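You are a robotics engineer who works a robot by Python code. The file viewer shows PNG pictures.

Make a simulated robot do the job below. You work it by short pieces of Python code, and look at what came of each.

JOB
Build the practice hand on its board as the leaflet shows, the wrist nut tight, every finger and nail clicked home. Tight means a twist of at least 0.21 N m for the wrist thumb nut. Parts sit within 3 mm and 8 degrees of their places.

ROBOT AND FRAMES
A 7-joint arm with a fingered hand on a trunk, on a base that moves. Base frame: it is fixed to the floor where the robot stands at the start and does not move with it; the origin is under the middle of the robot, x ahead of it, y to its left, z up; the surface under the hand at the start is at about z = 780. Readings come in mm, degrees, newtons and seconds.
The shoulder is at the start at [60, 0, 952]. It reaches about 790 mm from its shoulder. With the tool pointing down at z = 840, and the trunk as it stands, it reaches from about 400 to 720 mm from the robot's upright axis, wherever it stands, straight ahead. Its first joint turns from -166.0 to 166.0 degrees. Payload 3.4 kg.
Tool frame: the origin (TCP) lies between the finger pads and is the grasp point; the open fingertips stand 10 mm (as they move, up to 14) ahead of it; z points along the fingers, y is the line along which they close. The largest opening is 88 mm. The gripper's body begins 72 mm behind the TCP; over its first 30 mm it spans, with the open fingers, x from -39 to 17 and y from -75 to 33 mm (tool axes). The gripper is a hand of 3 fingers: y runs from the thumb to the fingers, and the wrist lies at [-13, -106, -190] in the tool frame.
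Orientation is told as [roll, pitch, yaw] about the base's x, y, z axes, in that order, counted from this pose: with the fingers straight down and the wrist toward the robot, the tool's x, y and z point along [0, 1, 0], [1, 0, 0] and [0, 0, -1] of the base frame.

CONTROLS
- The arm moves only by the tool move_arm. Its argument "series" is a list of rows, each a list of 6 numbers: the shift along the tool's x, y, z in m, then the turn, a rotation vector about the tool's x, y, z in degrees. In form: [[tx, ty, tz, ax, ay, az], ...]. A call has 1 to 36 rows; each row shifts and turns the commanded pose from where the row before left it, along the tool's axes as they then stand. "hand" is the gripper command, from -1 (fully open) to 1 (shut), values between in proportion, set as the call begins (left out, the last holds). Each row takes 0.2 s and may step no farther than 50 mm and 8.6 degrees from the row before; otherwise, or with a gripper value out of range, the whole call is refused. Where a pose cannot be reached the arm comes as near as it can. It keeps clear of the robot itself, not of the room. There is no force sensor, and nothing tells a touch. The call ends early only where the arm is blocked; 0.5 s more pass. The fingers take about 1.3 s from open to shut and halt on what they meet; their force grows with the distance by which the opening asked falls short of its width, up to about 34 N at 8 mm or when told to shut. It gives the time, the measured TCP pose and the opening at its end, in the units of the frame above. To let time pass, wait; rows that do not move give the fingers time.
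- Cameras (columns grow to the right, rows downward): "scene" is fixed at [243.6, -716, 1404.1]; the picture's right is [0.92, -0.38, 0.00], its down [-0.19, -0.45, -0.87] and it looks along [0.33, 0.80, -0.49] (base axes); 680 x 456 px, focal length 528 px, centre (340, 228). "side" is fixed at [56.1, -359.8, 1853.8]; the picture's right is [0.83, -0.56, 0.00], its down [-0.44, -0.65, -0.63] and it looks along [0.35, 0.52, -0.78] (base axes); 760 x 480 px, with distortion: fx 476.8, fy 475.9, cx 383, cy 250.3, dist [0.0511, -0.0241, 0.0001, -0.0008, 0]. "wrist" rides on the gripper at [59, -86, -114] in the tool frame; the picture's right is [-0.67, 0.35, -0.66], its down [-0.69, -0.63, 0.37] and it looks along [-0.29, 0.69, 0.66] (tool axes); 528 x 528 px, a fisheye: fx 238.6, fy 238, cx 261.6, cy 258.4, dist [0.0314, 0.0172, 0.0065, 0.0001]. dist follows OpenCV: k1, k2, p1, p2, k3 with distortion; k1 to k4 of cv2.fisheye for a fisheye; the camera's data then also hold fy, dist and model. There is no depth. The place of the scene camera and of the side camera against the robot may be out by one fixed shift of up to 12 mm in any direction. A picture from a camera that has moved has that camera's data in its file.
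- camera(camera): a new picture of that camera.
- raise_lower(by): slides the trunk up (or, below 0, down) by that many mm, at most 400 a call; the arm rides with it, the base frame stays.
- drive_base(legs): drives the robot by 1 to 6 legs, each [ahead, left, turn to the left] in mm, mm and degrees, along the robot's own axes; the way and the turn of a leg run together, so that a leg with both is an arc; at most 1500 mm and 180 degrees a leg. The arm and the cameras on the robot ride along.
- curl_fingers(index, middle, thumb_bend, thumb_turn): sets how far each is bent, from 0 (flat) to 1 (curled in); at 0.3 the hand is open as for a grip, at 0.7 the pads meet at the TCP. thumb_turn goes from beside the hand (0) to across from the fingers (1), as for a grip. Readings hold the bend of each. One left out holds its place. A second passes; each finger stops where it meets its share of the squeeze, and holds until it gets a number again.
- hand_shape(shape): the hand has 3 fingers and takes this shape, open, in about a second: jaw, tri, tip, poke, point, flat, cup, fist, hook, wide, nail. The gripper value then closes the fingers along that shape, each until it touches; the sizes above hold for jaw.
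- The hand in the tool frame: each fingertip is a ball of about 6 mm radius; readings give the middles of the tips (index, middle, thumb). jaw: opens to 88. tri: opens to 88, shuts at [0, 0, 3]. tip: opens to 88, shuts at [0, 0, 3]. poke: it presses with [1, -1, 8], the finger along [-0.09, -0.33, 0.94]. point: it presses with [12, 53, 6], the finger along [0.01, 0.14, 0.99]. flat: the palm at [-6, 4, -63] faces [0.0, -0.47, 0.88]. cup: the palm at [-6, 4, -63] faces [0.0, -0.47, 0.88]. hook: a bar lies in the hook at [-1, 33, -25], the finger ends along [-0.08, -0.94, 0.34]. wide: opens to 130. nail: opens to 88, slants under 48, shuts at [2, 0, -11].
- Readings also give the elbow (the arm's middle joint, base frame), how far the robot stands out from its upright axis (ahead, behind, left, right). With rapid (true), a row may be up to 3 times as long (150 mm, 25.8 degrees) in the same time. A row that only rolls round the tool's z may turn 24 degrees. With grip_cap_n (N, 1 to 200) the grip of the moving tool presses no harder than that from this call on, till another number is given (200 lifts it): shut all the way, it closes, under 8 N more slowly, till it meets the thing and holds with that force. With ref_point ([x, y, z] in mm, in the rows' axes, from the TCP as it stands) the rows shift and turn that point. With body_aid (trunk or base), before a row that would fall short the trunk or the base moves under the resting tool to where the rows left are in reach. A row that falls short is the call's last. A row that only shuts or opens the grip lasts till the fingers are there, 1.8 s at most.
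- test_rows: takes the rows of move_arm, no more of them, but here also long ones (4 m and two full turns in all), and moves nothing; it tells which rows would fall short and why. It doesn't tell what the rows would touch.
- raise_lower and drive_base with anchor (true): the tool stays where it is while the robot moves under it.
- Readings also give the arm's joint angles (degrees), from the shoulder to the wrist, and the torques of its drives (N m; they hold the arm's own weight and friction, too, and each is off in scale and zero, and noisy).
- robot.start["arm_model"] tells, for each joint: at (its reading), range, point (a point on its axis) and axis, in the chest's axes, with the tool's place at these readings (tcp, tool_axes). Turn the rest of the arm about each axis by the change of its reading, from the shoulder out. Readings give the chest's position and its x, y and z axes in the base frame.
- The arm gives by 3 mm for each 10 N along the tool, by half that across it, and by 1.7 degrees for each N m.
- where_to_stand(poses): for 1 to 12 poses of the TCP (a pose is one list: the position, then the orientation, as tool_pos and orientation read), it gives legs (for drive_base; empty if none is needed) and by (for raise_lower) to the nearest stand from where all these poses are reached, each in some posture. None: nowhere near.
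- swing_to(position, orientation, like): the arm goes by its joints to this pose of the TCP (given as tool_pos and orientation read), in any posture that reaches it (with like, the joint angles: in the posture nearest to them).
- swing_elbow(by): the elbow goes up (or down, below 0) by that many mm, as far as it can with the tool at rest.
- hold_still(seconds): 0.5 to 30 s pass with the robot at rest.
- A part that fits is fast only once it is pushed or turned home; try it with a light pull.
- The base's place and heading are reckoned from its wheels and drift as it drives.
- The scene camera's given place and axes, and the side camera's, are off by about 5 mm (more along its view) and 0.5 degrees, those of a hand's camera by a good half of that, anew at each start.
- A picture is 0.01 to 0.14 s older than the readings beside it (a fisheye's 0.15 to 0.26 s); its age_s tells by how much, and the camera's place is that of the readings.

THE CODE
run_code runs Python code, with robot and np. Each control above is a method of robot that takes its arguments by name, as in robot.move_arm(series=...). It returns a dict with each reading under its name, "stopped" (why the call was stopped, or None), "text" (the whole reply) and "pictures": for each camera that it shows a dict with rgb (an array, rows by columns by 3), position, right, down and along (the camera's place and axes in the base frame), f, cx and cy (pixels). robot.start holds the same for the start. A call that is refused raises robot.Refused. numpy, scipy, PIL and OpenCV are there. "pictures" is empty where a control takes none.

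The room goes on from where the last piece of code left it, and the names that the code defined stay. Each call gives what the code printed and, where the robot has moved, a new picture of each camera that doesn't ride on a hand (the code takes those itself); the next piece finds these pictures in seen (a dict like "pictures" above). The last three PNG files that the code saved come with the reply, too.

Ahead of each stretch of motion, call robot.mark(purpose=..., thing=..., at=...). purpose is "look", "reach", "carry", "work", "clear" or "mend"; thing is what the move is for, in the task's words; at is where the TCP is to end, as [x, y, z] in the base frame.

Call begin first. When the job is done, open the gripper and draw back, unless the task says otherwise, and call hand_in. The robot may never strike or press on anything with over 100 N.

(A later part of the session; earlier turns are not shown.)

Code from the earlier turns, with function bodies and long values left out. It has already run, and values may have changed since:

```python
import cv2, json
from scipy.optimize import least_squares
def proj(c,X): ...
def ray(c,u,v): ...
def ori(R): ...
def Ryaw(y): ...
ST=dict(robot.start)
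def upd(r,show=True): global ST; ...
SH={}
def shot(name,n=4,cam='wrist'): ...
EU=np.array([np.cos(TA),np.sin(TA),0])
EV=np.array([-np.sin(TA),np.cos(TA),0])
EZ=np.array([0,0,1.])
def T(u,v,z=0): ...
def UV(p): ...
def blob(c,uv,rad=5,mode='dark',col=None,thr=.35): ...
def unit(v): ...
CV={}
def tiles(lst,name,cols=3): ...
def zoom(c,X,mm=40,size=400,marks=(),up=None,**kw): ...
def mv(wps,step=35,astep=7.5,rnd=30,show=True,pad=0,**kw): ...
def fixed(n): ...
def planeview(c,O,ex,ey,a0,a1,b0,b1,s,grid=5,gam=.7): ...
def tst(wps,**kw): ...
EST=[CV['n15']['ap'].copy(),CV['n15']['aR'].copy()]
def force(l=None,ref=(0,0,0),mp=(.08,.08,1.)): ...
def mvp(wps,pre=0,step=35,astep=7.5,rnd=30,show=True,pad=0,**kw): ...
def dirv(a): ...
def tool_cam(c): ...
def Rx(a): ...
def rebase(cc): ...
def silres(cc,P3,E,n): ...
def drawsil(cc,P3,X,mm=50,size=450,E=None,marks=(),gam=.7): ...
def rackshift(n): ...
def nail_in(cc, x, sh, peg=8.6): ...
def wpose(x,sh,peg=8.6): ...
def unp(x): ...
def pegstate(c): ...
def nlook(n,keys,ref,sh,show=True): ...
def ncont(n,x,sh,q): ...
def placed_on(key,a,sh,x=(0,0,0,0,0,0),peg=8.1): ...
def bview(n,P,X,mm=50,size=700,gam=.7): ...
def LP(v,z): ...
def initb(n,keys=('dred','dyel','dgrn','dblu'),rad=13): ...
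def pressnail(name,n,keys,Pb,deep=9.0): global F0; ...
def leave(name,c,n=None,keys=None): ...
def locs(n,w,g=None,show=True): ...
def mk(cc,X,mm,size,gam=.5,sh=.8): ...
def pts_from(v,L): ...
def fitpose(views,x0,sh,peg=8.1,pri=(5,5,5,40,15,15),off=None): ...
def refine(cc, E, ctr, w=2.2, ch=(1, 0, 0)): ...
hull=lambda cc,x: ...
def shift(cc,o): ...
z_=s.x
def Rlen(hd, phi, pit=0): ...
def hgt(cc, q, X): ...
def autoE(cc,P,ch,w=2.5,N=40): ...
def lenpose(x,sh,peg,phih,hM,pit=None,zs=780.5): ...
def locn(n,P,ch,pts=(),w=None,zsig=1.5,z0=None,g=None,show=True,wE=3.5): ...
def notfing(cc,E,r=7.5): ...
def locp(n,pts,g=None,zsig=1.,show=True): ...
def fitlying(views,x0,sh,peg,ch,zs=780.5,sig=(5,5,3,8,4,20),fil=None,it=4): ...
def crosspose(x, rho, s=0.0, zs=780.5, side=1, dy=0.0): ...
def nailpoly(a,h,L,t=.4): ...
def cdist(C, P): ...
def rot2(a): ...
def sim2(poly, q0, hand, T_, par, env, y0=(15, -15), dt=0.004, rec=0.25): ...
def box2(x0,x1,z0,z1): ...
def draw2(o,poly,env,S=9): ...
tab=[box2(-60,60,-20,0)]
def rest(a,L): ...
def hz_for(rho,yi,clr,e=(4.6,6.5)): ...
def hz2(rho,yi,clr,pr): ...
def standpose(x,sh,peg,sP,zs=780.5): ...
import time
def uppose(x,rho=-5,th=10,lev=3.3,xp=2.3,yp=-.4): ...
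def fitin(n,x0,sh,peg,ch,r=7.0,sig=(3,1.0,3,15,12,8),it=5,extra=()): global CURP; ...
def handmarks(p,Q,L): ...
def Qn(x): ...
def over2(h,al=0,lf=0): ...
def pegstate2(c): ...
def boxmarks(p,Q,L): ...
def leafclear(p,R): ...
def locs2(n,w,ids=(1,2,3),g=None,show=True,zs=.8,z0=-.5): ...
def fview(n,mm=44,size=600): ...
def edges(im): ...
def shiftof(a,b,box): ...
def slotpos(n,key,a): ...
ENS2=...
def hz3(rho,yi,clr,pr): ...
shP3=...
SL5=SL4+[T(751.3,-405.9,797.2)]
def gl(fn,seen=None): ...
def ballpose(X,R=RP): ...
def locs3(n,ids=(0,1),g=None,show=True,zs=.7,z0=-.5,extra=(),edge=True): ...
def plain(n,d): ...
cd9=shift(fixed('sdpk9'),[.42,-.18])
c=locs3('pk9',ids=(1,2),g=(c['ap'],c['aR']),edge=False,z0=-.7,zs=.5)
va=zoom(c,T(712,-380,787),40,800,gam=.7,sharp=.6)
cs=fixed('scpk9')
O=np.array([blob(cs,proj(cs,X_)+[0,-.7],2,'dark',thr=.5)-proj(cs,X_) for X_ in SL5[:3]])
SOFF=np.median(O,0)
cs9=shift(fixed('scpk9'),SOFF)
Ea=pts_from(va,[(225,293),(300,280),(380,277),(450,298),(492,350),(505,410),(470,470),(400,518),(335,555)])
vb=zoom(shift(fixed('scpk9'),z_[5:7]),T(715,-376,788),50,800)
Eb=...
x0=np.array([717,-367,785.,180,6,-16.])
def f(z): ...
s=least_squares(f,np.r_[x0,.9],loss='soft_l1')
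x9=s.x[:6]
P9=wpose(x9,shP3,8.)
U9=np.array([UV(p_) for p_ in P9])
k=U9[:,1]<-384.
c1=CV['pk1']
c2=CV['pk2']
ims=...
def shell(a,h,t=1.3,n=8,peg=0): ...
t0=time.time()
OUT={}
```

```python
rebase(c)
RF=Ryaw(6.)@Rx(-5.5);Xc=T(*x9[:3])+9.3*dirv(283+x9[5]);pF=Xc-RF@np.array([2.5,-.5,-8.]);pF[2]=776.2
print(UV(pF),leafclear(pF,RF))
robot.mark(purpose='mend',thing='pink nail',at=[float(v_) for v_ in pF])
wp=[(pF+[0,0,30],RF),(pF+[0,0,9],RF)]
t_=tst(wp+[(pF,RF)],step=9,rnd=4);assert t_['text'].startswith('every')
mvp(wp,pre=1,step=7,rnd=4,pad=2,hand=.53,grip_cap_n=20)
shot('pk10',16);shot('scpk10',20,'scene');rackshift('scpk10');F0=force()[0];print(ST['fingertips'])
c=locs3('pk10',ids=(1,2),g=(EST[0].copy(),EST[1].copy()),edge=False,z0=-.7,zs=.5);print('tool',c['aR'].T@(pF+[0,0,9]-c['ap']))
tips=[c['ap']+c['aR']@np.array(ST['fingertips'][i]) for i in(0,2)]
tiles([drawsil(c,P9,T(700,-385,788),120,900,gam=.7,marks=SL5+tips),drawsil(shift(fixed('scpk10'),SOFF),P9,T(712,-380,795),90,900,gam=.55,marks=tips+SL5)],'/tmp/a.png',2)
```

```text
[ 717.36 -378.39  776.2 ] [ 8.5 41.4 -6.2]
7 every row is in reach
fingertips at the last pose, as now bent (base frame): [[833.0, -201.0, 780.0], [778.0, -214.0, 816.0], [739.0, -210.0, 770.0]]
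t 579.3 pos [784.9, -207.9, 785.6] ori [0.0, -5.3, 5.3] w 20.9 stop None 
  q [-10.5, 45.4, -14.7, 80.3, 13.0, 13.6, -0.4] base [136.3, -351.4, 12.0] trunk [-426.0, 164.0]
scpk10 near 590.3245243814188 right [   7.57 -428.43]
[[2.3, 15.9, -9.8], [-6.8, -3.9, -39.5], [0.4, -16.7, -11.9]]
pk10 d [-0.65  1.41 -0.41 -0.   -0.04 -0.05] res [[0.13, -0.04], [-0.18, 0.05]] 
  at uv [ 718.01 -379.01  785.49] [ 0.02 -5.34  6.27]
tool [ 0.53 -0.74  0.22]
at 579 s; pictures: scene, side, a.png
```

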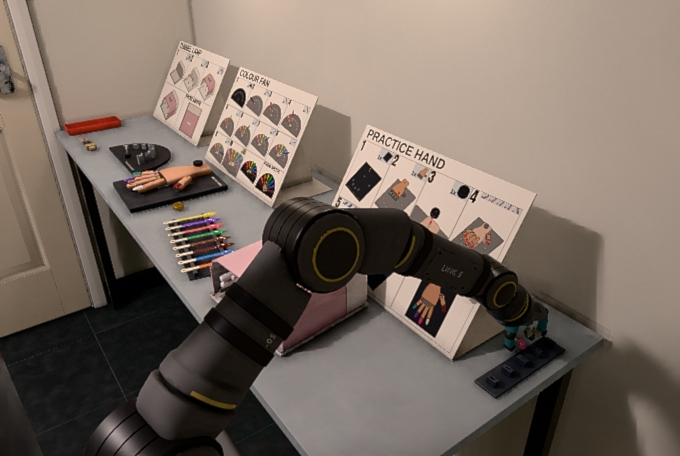

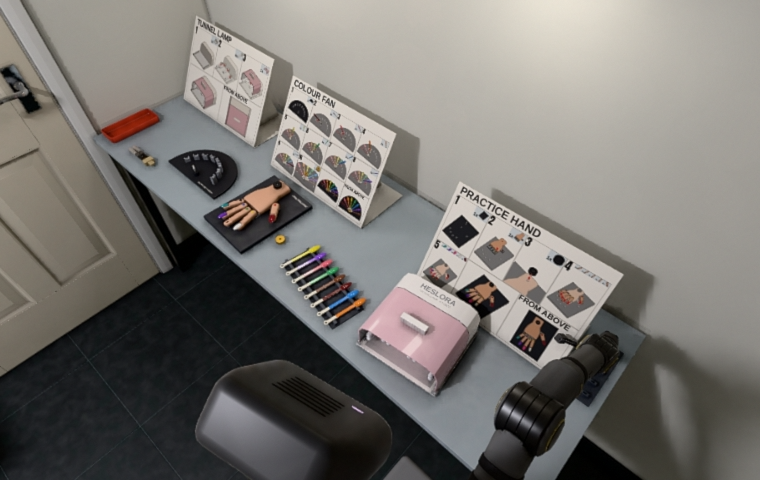

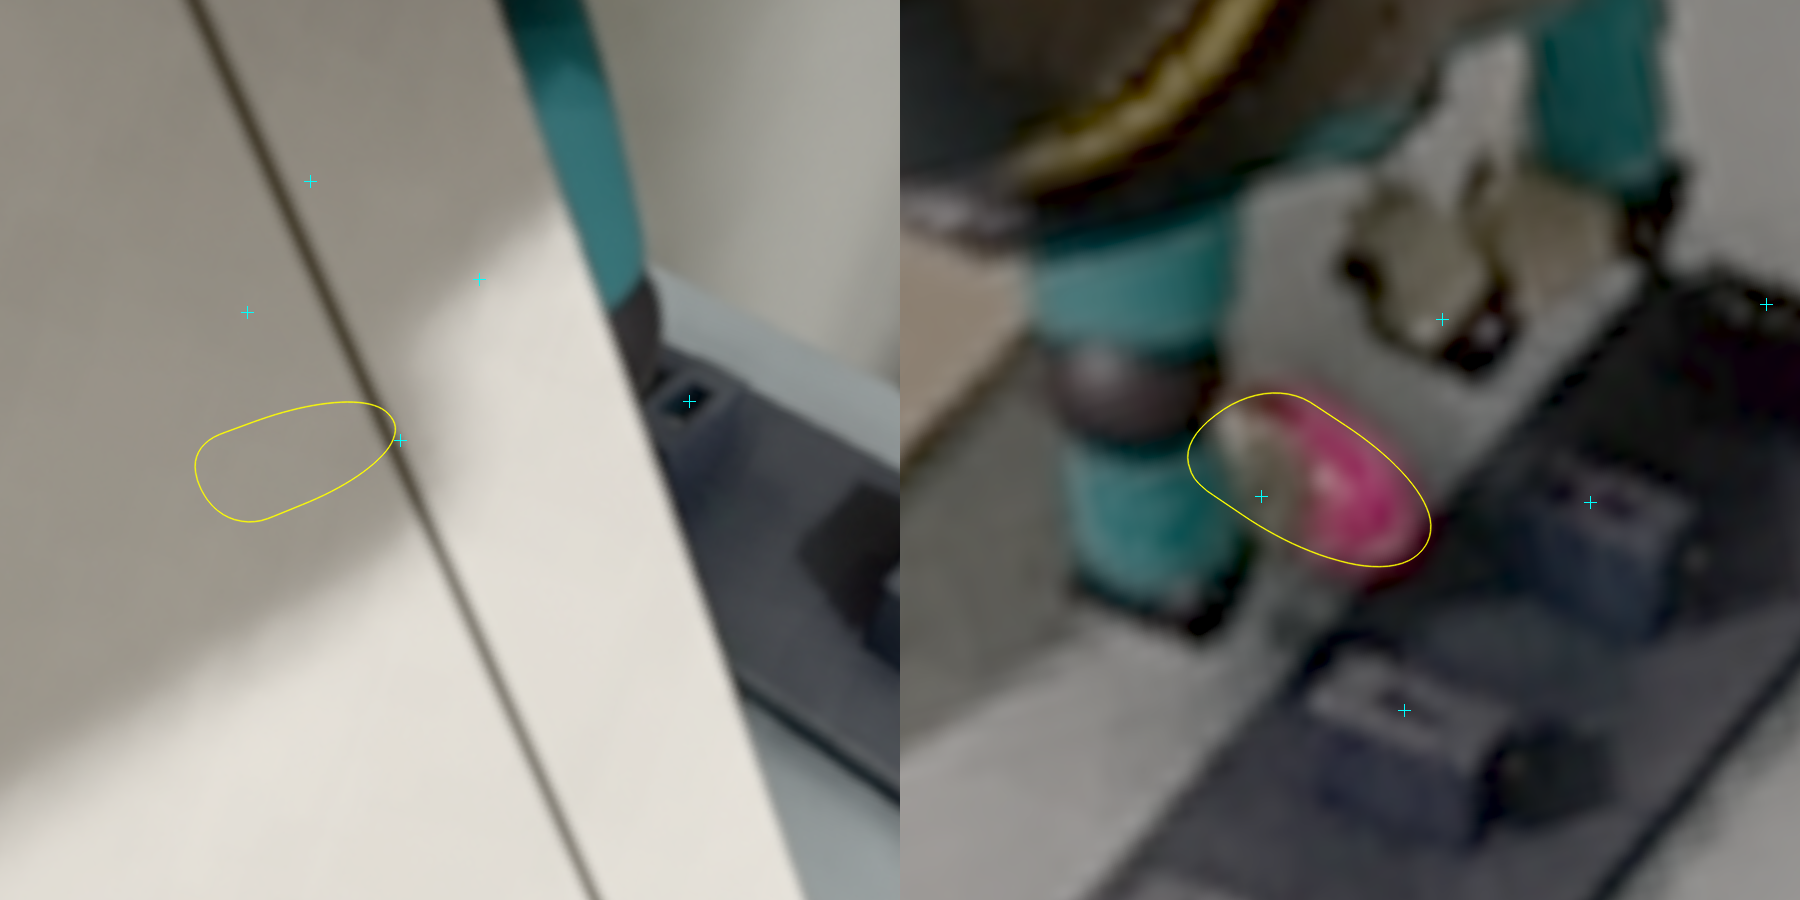

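```python
def edgeplane(cc,z0=800,z1=900,N=14):
    o=[]
    for z in np.linspace(z0,z1,N):
        X_=T(592+.57*(z-781),-332,z);d=np.linalg.norm(X_-cc['position']);tg=proj(cc,X_+T(.57,0,1))-proj(cc,X_);q=proj(cc,X_)
        if not(25<q[0]<503 and 25<q[1]<503):continue
        n_=unit(np.array([tg[1],-tg[0]]));n_*=np.sign(n_@(proj(cc,X_-EV)-q));w_=max(4,4*238/d);rs=np.arange(-w_,w_,.1);G=(q+rs[:,None]*n_).astype(np.float32)
        I=cv2.remap(cc['rgb'].astype(np.float32).mean(2),G[None,:,0],G[None,:,1],cv2.INTER_CUBIC)[0];g=cv2.GaussianBlur(-np.gradient(I)[None],(0,0),4)[0]
        o.append(ray(cc,*(q+rs[g.argmax()]*n_))[1])
    return np.array(o)
Vs=[(k_,edgeplane(k_)) for k_ in(CV['pk10'],CV['pk9'],CV['pk1'],CV['pk5'],CV['p0'])]
def f(z):
    A=T(z[0],z[1],850);D=unit(T(z[2],z[3],1));return np.concatenate([(R_@unit(np.cross(A-k_['position'],D)))*238 for k_,R_ in Vs if len(R_)]+[z[3:]/.01])
s=least_squares(f,[631,-332,.57,0],loss='soft_l1');print(s.x,np.round(s.fun,1),'model',592+.57*69)
ul=lambda z:s.x[0]+s.x[2]*(z-850)
for dz in(0,-9.5):
    U=UV(c['position'])+[0,0,dz];print('lens',U,'to plane',(ul(U[2])-U[0])/np.hypot(1,s.x[2]))
shot('sdpk10',20,'side');cd=shift(fixed('sdpk10'),[.42,-.18])
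tiles([zoom(cd,c['position'],110,700,gam=.7,marks=[c['position'],T(ul(893),-332,893)])['im'],cv2.resize(SH['pk10']['rgb'],(700,700),interpolation=cv2.INTER_CUBIC)],'/tmp/b.png',2)
```

```text
[ 630.43 -333.82    0.58    0.01] [-0.   0.   0.  -0.1 -0.1 -0.2 -0.1  0.1  0.8  0.6  0.3  0.5 -0.4 -0.4 -0.2 -0.2 -0.3 -0.4 -0.6 -0.3 -0.2 -0.5 -0.5 -0.5 -0.5 -0.7  0.1 -0.6  0.  -0.  -0.  -0.1 -0.3 -0.3 -0.1  0.  -0.1 -0.4  0.1
 -0.1 -0.   0.   0.3  0.   0.4  0.2  0.3  0.  -0.   0.2  0.3  0.3  0.4  0.3  0.2  0.2  0.4  0.4  0.2  0.4  0.6  0.6  0.6  0.6  0.5  0.4  0.4  0.2  0.4  0.4  0.5] model 631.33
lens [ 627.21 -310.07  895.32] to plane 25.470899504401874
lens [ 627.21 -310.07  885.82] to plane 20.71603310161821
at 579 s; pictures: b.png
```

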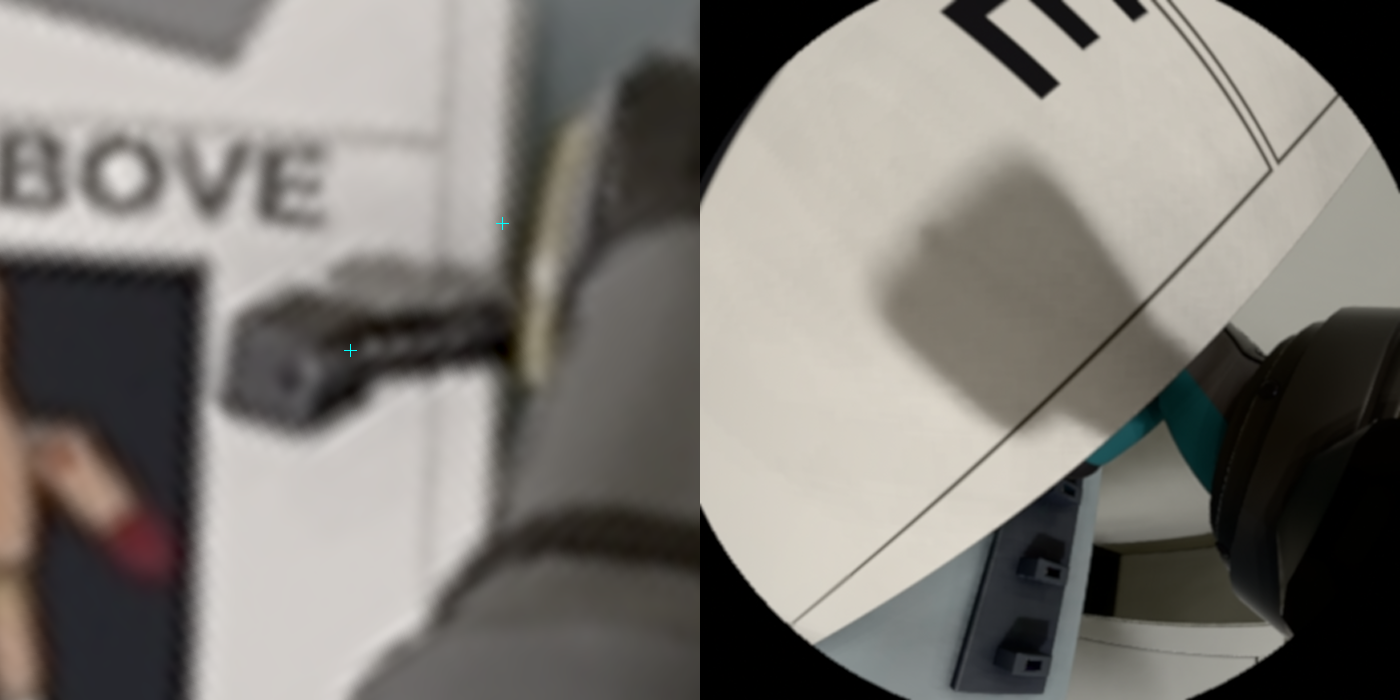

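```python
rebase(c)
mv([(pF+[0,0,3.5],RF),(pF+[0,0,-.3],RF)],step=2.8,rnd=1,pad=2)
shot('pk11',16);shot('scpk11',20,'scene');rackshift('scpk11');print(ST['fingertips'],(force()[0]-F0)[:3])
c=locs3('pk11',ids=(0,1),g=(EST[0].copy(),EST[1].copy()),edge=False,z0=-.5,zs=.5);print('tool',c['aR'].T@(pF-c['ap']))
tips=[c['ap']+c['aR']@np.array(ST['fingertips'][i]) for i in(0,2)]
tiles([drawsil(shift(fixed(n),SOFF),P9,T(712,-380,790),70,800,gam=.55,marks=SL5+(tips if n=='scpk11' else [])) for n in('scpk10','scpk11')],'/tmp/a.png',2)
```

```text
t 580.9 pos [783.4, -206.1, 775.8] ori [0.0, -5.4, 5.0] w 20.9 stop None 
  q [-11.2, 46.4, -15.3, 80.7, 13.1, 12.4, 0.5] base [136.3, -351.4, 12.0] trunk [-426.0, 164.0]
scpk11 near 590.3117534941769 right [   4.08 -428.24]
[[2.3, 15.9, -9.8], [-6.8, -3.9, -39.5], [0.4, -16.7, -11.9]] [-0.65  0.24  0.39]
pk11 d [-0.45  1.51 -0.38  0.01 -0.05 -0.06] res [[0.12, -0.0], [-0.14, 0.0]] 
  at uv [ 717.27 -377.3   776.04] [-0.04 -5.37  5.89]
tool [-1.08  0.24 -0.14]
at 581 s; pictures: scene, side, a.png
```

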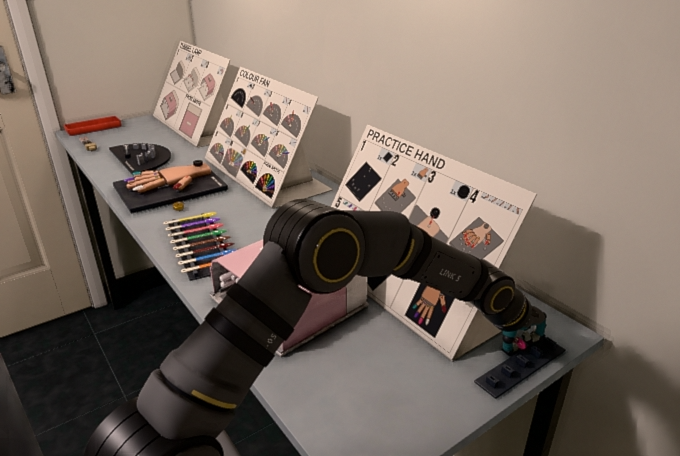

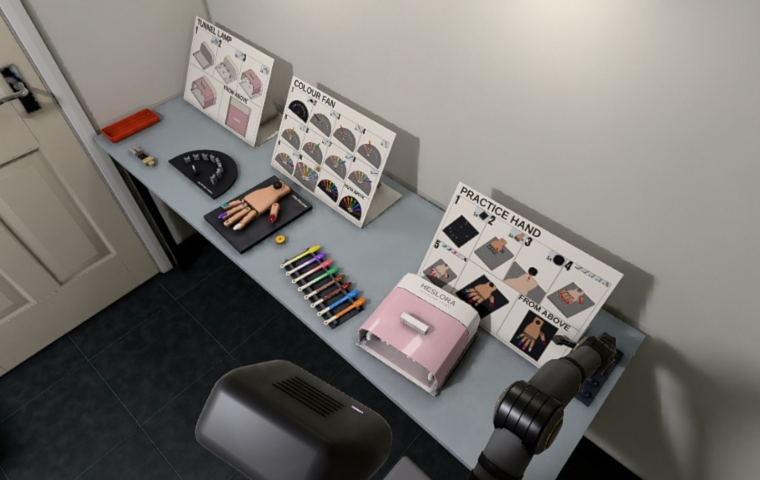

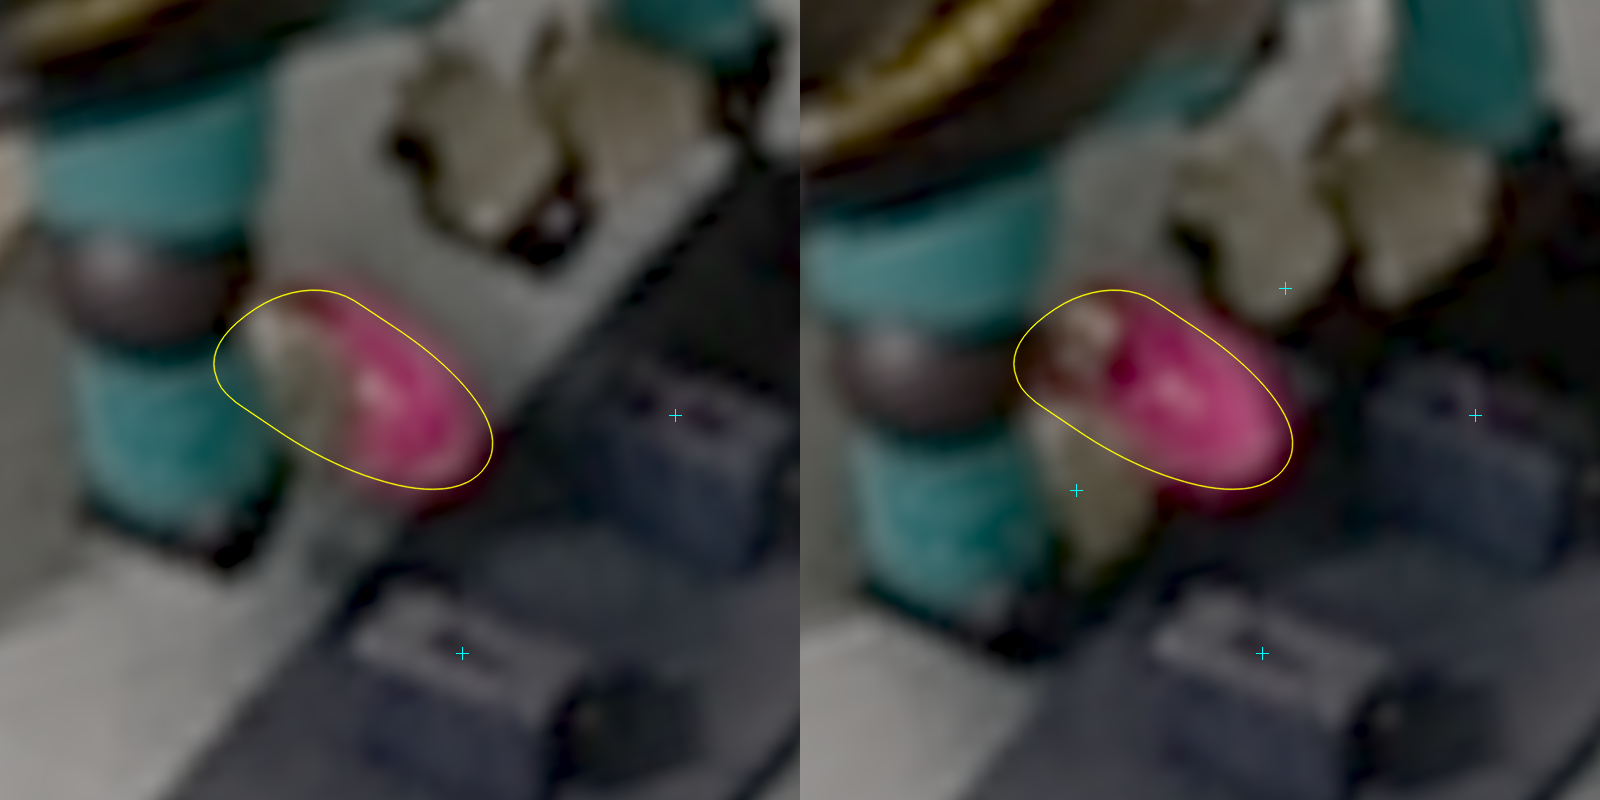

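```python
F1=force()[0]
mv([(EST[0]+RF@np.array([-.7,0,0])+[0,0,-1.0],RF)],step=3,pad=2)
shot('pk12',12);print(ST['fingertips'],(force()[0]-F0)[:3],(force()[0]-F1)[:3])
c=locs3('pk12',ids=(0,1),g=(EST[0].copy(),EST[1].copy()),edge=False,z0=-.4,zs=.5);print('tool',c['aR'].T@(pF-c['ap']))
```

```text
t 582.0 pos [783.5, -205.1, 777.0] ori [-0.3, -5.7, 4.9] w 20.9 stop None 
  q [-11.5, 46.3, -15.6, 81.1, 13.0, 11.9, 0.6] base [136.3, -351.4, 12.0] trunk [-426.0, 164.0]
[[2.3, 15.9, -9.8], [-6.8, -3.9, -39.5], [2.4, -15.6, -12.2]] [-1.45 -0.44 -0.67] [-0.8  -0.68 -1.06]
pk12 d [ 0.16  0.58 -0.74  0.03 -0.07 -0.03] res [[0.05, 0.07], [-0.04, -0.07]] 
  at uv [ 717.52 -377.91  775.95] [-0.24 -5.75  5.87]
tool [-0.5  -0.07 -0.26]
at 582 s; pictures: scene, side
```

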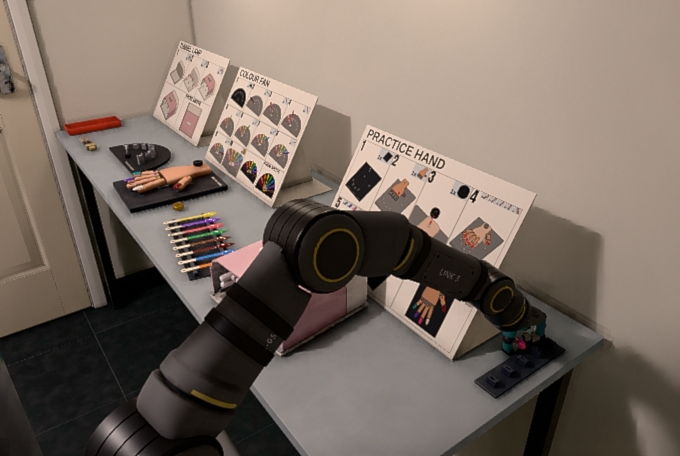

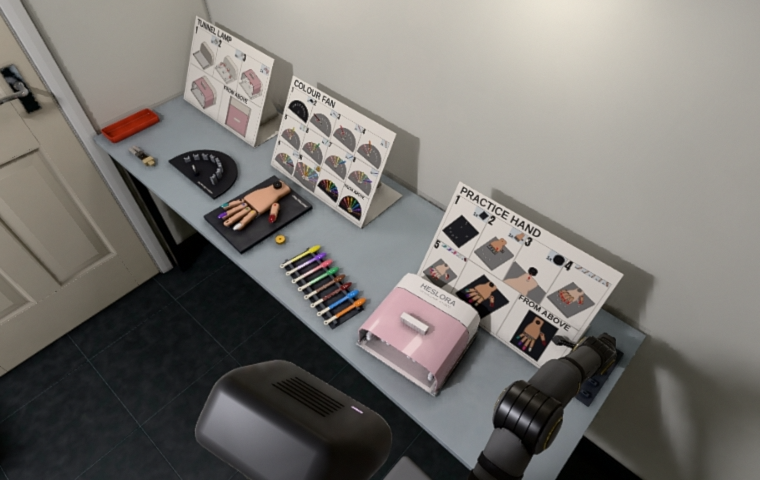

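```python
upd(robot.move_arm(series=[[0.]*6],hand=1,grip_cap_n=6));print(ST['fingertips'],(force()[0]-F0)[:3])
shot('pk13',8);shot('scpk13',20,'scene');shot('sdpk13',10,'side');rackshift('scpk13')
c=locs3('pk13',ids=(0,1),g=(c['ap'],c['aR']),edge=False,z0=-.4,zs=.5)
tips=[c['ap']+c['aR']@np.array(ST['fingertips'][i]) for i in(0,2)]
tiles([drawsil(shift(fixed(n),SOFF),P9,T(712,-380,790),70,800,gam=.55,marks=SL5+(tips if n=='scpk13' else [])) for n in('scpk11','scpk13')],'/tmp/b.png',2)
```

```text
t 583.5 pos [784.1, -207.3, 775.1] ori [-0.4, -5.6, 5.0] w 3.3 stop None 
  q [-11.4, 46.5, -15.5, 81.0, 13.0, 11.6, 0.6] base [136.3, -351.4, 12.0] trunk [-426.0, 164.0]
[[3.4, 3.7, -12.2], [-7.1, -3.0, -45.5], [2.2, -9.1, -13.6]] [-1.05  0.    0.68]
scpk13 near 590.3112636055948 right [   3.29 -428.23]
pk13 d [-0.87  2.51 -0.72  0.05 -0.2  -0.11] res [[0.22, 0.09], [-0.23, -0.09]] 
  at uv [ 717.56 -377.98  774.53] [-0.36 -5.85  5.88]
at 584 s; pictures: scene, side, b.png
```

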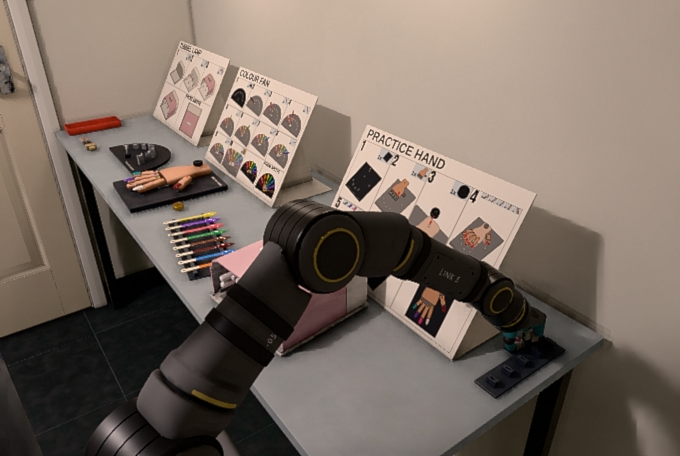

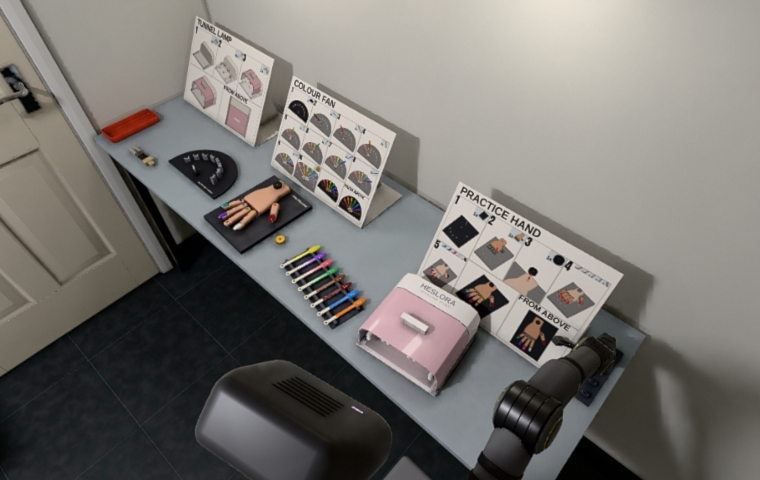

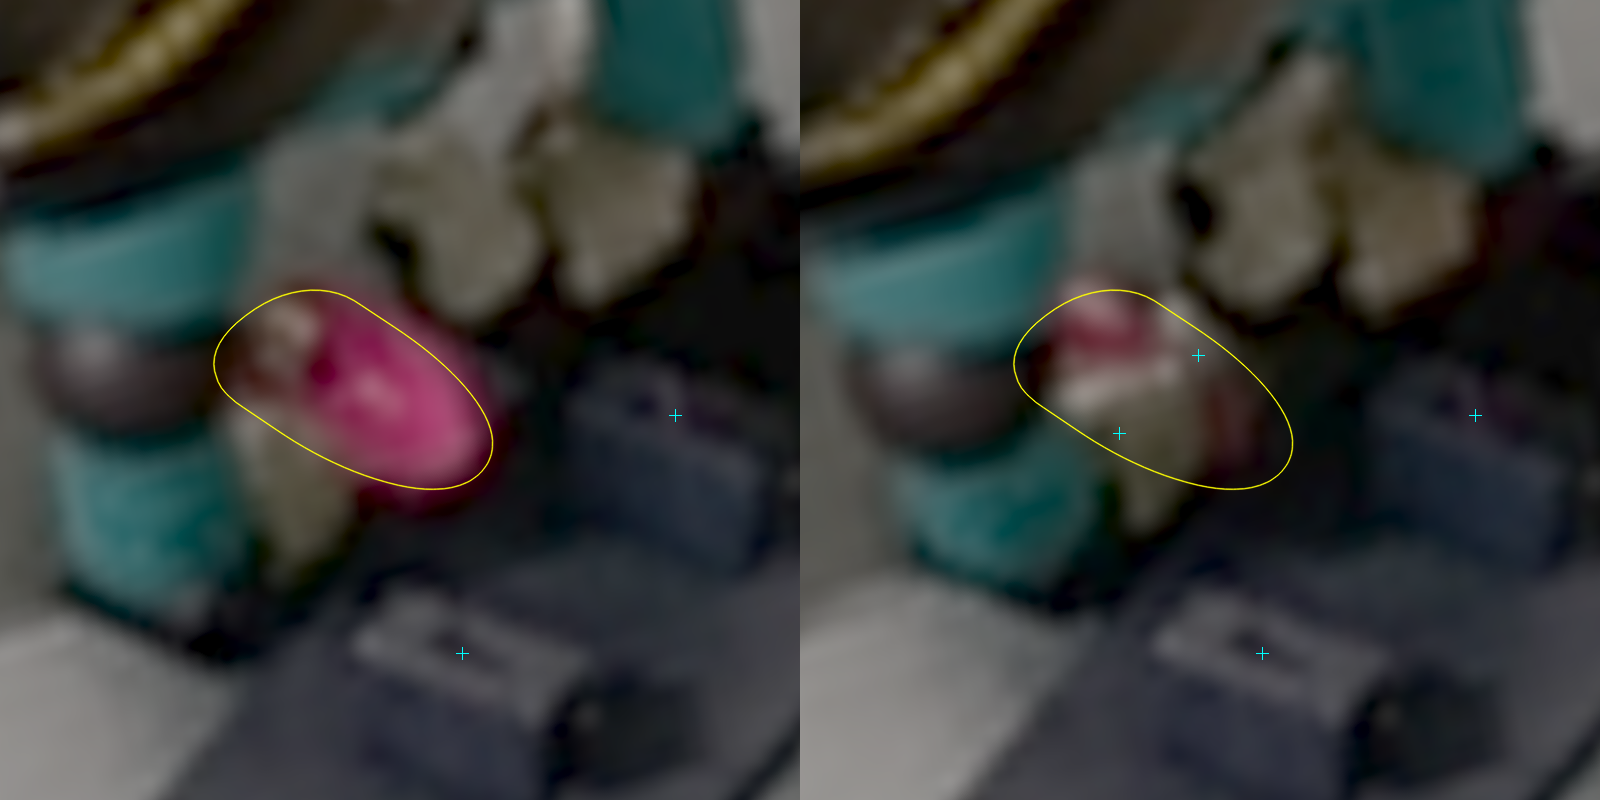

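```python
shot('scpk13',60,'scene');cs=shift(fixed('scpk13'),SOFF);cd=shift(fixed('sdpk13'),[.42,-.18])
hnd={'ap':c['ap'],'aR':c['aR']}
H1=nail_in(hnd,[12,-1,-12,90,0,0],shP3,8.);H2=nail_in(hnd,[12,-4.5,-12,-90,0,0],shP3,8.)
Xv=T(716,-375,788)
def enh(cc,mm,size): 
    v_=zoom(cc,Xv,mm,size,gam=.5);return v_['im']
tiles([enh(cs,50,600),drawsil(cs,H1,Xv,50,600,gam=.5),drawsil(cs,H2,Xv,50,600,gam=.5),enh(cd,80,600),drawsil(cd,P9,Xv,80,600,gam=.5),enh(shift(fixed('sdpk10'),[.42,-.18]),80,600)],'/tmp/a.png',3)
```

```text
at 584 s; pictures: a.png
```

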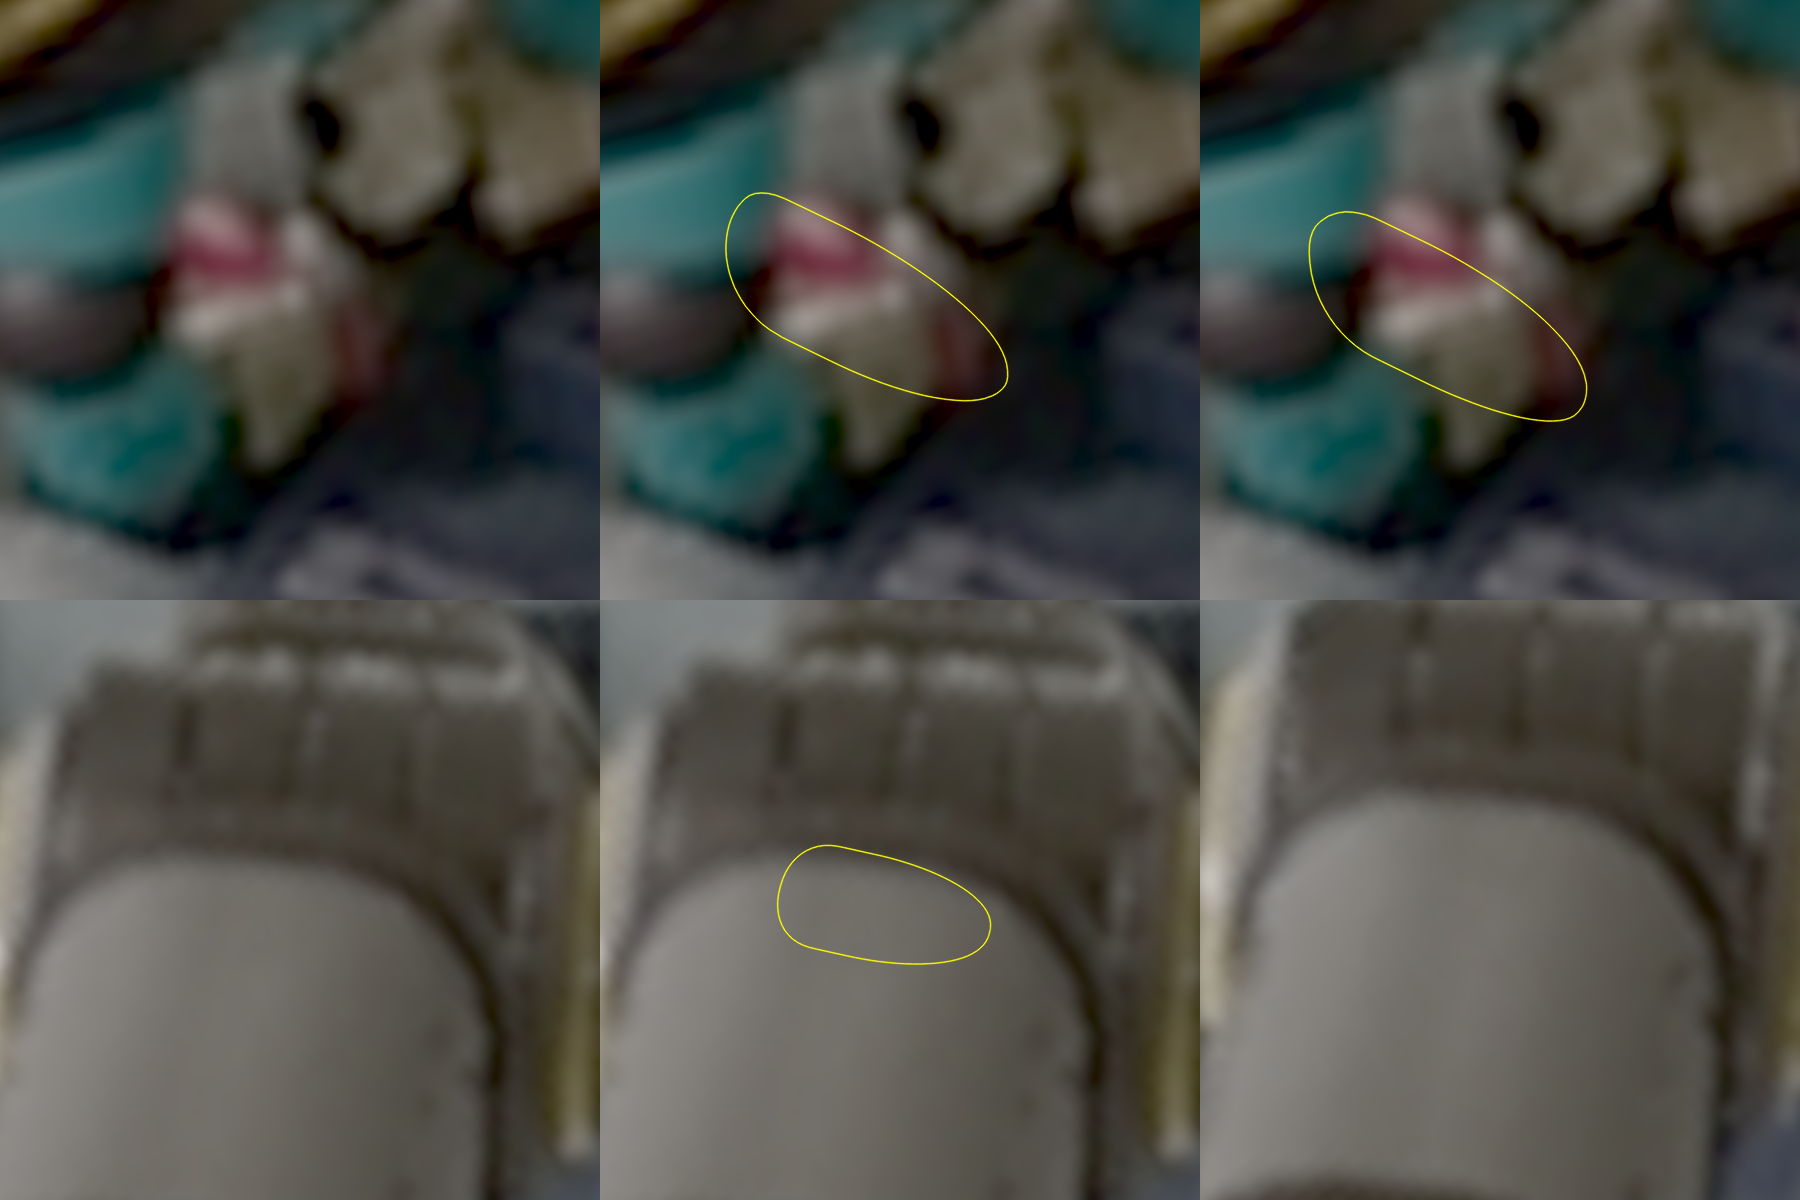

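```python
p_=EST[0].copy();pR=T(540,-366,781)
robot.mark(purpose='carry',thing='pink nail',at=[float(v_) for v_ in pR])
wp=[(p_+T(0,.5,2.5),RF),(p_+T(-4,3,5.5),RF),(p_+T(-30,4,6),Ryaw(10.)@Rx(-3))]
mv(wp,step=6,rnd=2,pad=1)
shot('pk14',8);shot('scpk14',30,'scene');print(ST['fingertips'])
c=plain('pk14',np.array([-.6,1.5,-.5]));cs=shift(fixed('scpk14'),SOFF);H1=nail_in(c,[12,-1,-12,90,0,0],shP3,8.)
tiles([drawsil(cs,H1,T(700,-375,788),90,800,gam=.5),drawsil(c,H1,T(690,-372,790),70,800,gam=.7)],'/tmp/b.png',2)
```

```text
t 585.5 pos [754.0, -207.8, 781.4] ori [0.1, -3.1, 8.8] w 0.0 stop None 
  q [-6.8, 40.1, -9.1, 88.5, 12.1, 11.9, -5.5] base [136.3, -351.4, 12.0] trunk [-426.0, 164.0]
[[3.3, 4.2, -10.4], [-7.4, -3.6, -45.9], [2.9, -8.8, -11.5]]
pk14 [ 687.61 -374.06  781.23]
at 586 s; pictures: scene, side, b.png
```

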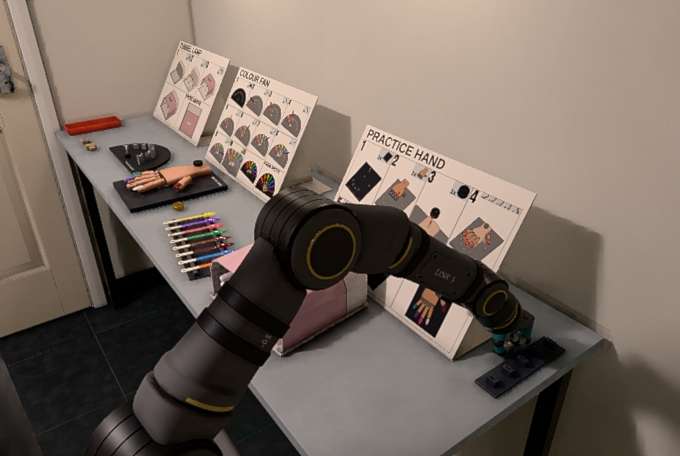

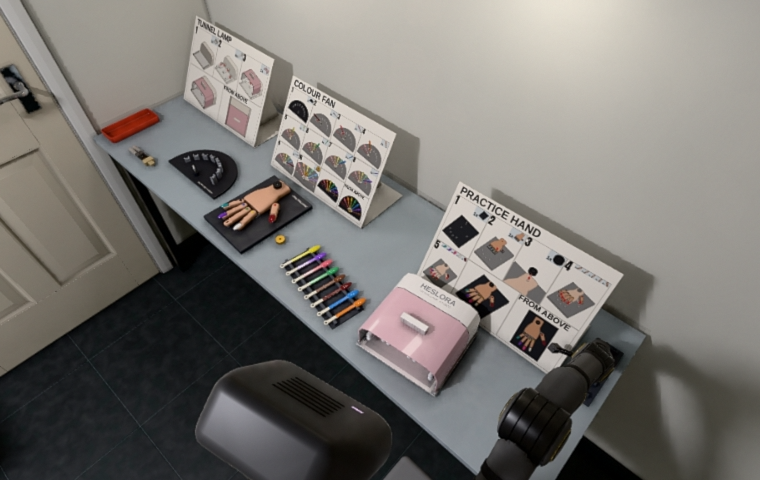

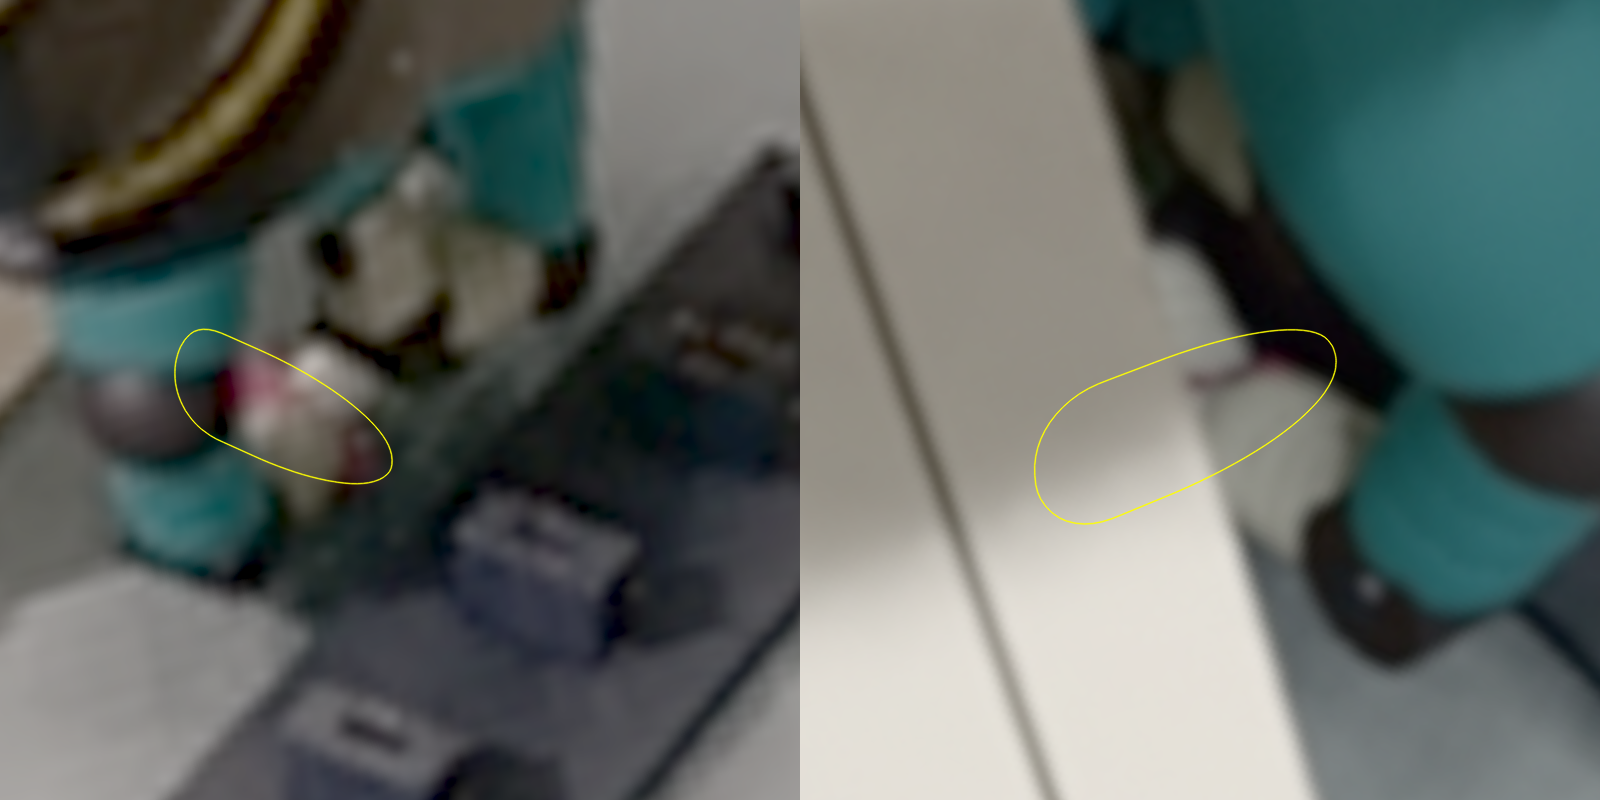

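```python
import linecache
ks=sorted([k for k in linecache.cache if k.startswith('code')],key=lambda s:int(s[4:]) if s[4:].isdigit() else 0)
print(ks[-8:])
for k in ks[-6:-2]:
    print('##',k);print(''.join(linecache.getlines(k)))
print(UV(EST[0]),ori(EST[1]))
```

```text
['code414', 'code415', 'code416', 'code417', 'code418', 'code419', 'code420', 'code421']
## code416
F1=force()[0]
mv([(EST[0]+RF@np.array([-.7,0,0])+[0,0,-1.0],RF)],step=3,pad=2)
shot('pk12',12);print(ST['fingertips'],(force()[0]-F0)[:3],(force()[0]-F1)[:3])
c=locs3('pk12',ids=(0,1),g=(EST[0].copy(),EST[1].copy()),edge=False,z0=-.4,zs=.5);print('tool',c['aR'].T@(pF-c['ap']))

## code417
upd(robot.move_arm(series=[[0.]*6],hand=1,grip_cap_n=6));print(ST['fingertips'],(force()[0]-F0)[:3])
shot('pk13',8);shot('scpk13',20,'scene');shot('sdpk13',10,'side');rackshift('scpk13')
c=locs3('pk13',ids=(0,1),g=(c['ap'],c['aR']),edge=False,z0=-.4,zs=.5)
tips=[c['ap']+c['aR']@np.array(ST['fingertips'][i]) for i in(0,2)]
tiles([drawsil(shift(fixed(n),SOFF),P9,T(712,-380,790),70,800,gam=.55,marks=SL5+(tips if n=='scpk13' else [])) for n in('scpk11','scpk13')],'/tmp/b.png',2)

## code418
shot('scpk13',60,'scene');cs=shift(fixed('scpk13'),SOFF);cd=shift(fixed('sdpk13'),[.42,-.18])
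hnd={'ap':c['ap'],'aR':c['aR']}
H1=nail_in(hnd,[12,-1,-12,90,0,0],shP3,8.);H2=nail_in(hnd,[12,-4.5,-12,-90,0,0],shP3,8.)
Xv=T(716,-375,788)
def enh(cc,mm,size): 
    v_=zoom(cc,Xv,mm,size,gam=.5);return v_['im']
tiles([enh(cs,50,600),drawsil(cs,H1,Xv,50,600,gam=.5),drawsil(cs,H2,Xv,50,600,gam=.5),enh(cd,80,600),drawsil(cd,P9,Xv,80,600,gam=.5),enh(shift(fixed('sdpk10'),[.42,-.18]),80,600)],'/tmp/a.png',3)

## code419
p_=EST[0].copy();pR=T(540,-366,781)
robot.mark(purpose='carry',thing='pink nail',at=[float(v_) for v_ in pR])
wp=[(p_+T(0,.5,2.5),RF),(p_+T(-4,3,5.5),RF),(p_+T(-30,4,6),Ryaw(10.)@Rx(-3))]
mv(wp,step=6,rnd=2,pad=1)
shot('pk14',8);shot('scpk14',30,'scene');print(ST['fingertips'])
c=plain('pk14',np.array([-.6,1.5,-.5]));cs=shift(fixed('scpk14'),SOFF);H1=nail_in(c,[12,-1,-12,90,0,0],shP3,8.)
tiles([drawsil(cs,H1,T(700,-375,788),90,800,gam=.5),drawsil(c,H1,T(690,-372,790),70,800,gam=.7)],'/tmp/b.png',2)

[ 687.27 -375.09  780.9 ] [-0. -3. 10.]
at 586 s; pictures: none, as the robot has not moved
```

```python
shot('pk15',24);shot('scpk15',60,'scene');shot('sdpk15',30,'side')
c=plain('pk15',np.array([-.6,1.5,-.5]));cs=shift(fixed('scpk15'),SOFF);cd=shift(fixed('sdpk15'),[.42,-.18])
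cc=tool_cam(SH['pk15']);cc['ap']=np.zeros(3);cc['aR']=np.eye(3)
v=zoom(cc,np.array([0,0,-6.]),60,700,up=(0,0,-1),gam=.7,sharp=.7)
Xv=c['ap']+c['aR']@np.array([5,0,-10.])
tiles([v['im'],zoom(cs,Xv,60,700,gam=.55)['im']],'/tmp/a.png',2)
from PIL import Image
Image.fromarray(SH['pk15']['rgb']).resize((1056,1056),Image.LANCZOS).save('/tmp/b.png')
print(ST['fingertips'],ST['opening'] if 'opening' in ST else list(ST.keys()))
```

```text
pk15 [ 687.61 -374.06  781.23]
[[3.3, 4.2, -10.4], [-7.4, -3.6, -45.9], [2.9, -8.8, -11.5]] ['stopped', 'text', 'time_s', 'tool_pos', 'orientation', 'width', 'shape', 'bend', 'fingertips', 'joint angles', 'joint torques', 'elbow', "joints allow a turn about the tool's z of", 'trunk travel left (down, up)', 'robot x, y, heading', 'stands out', 'chest position', 'chest axes', 'pictures']
at 586 s; pictures: a.png, b.png
```

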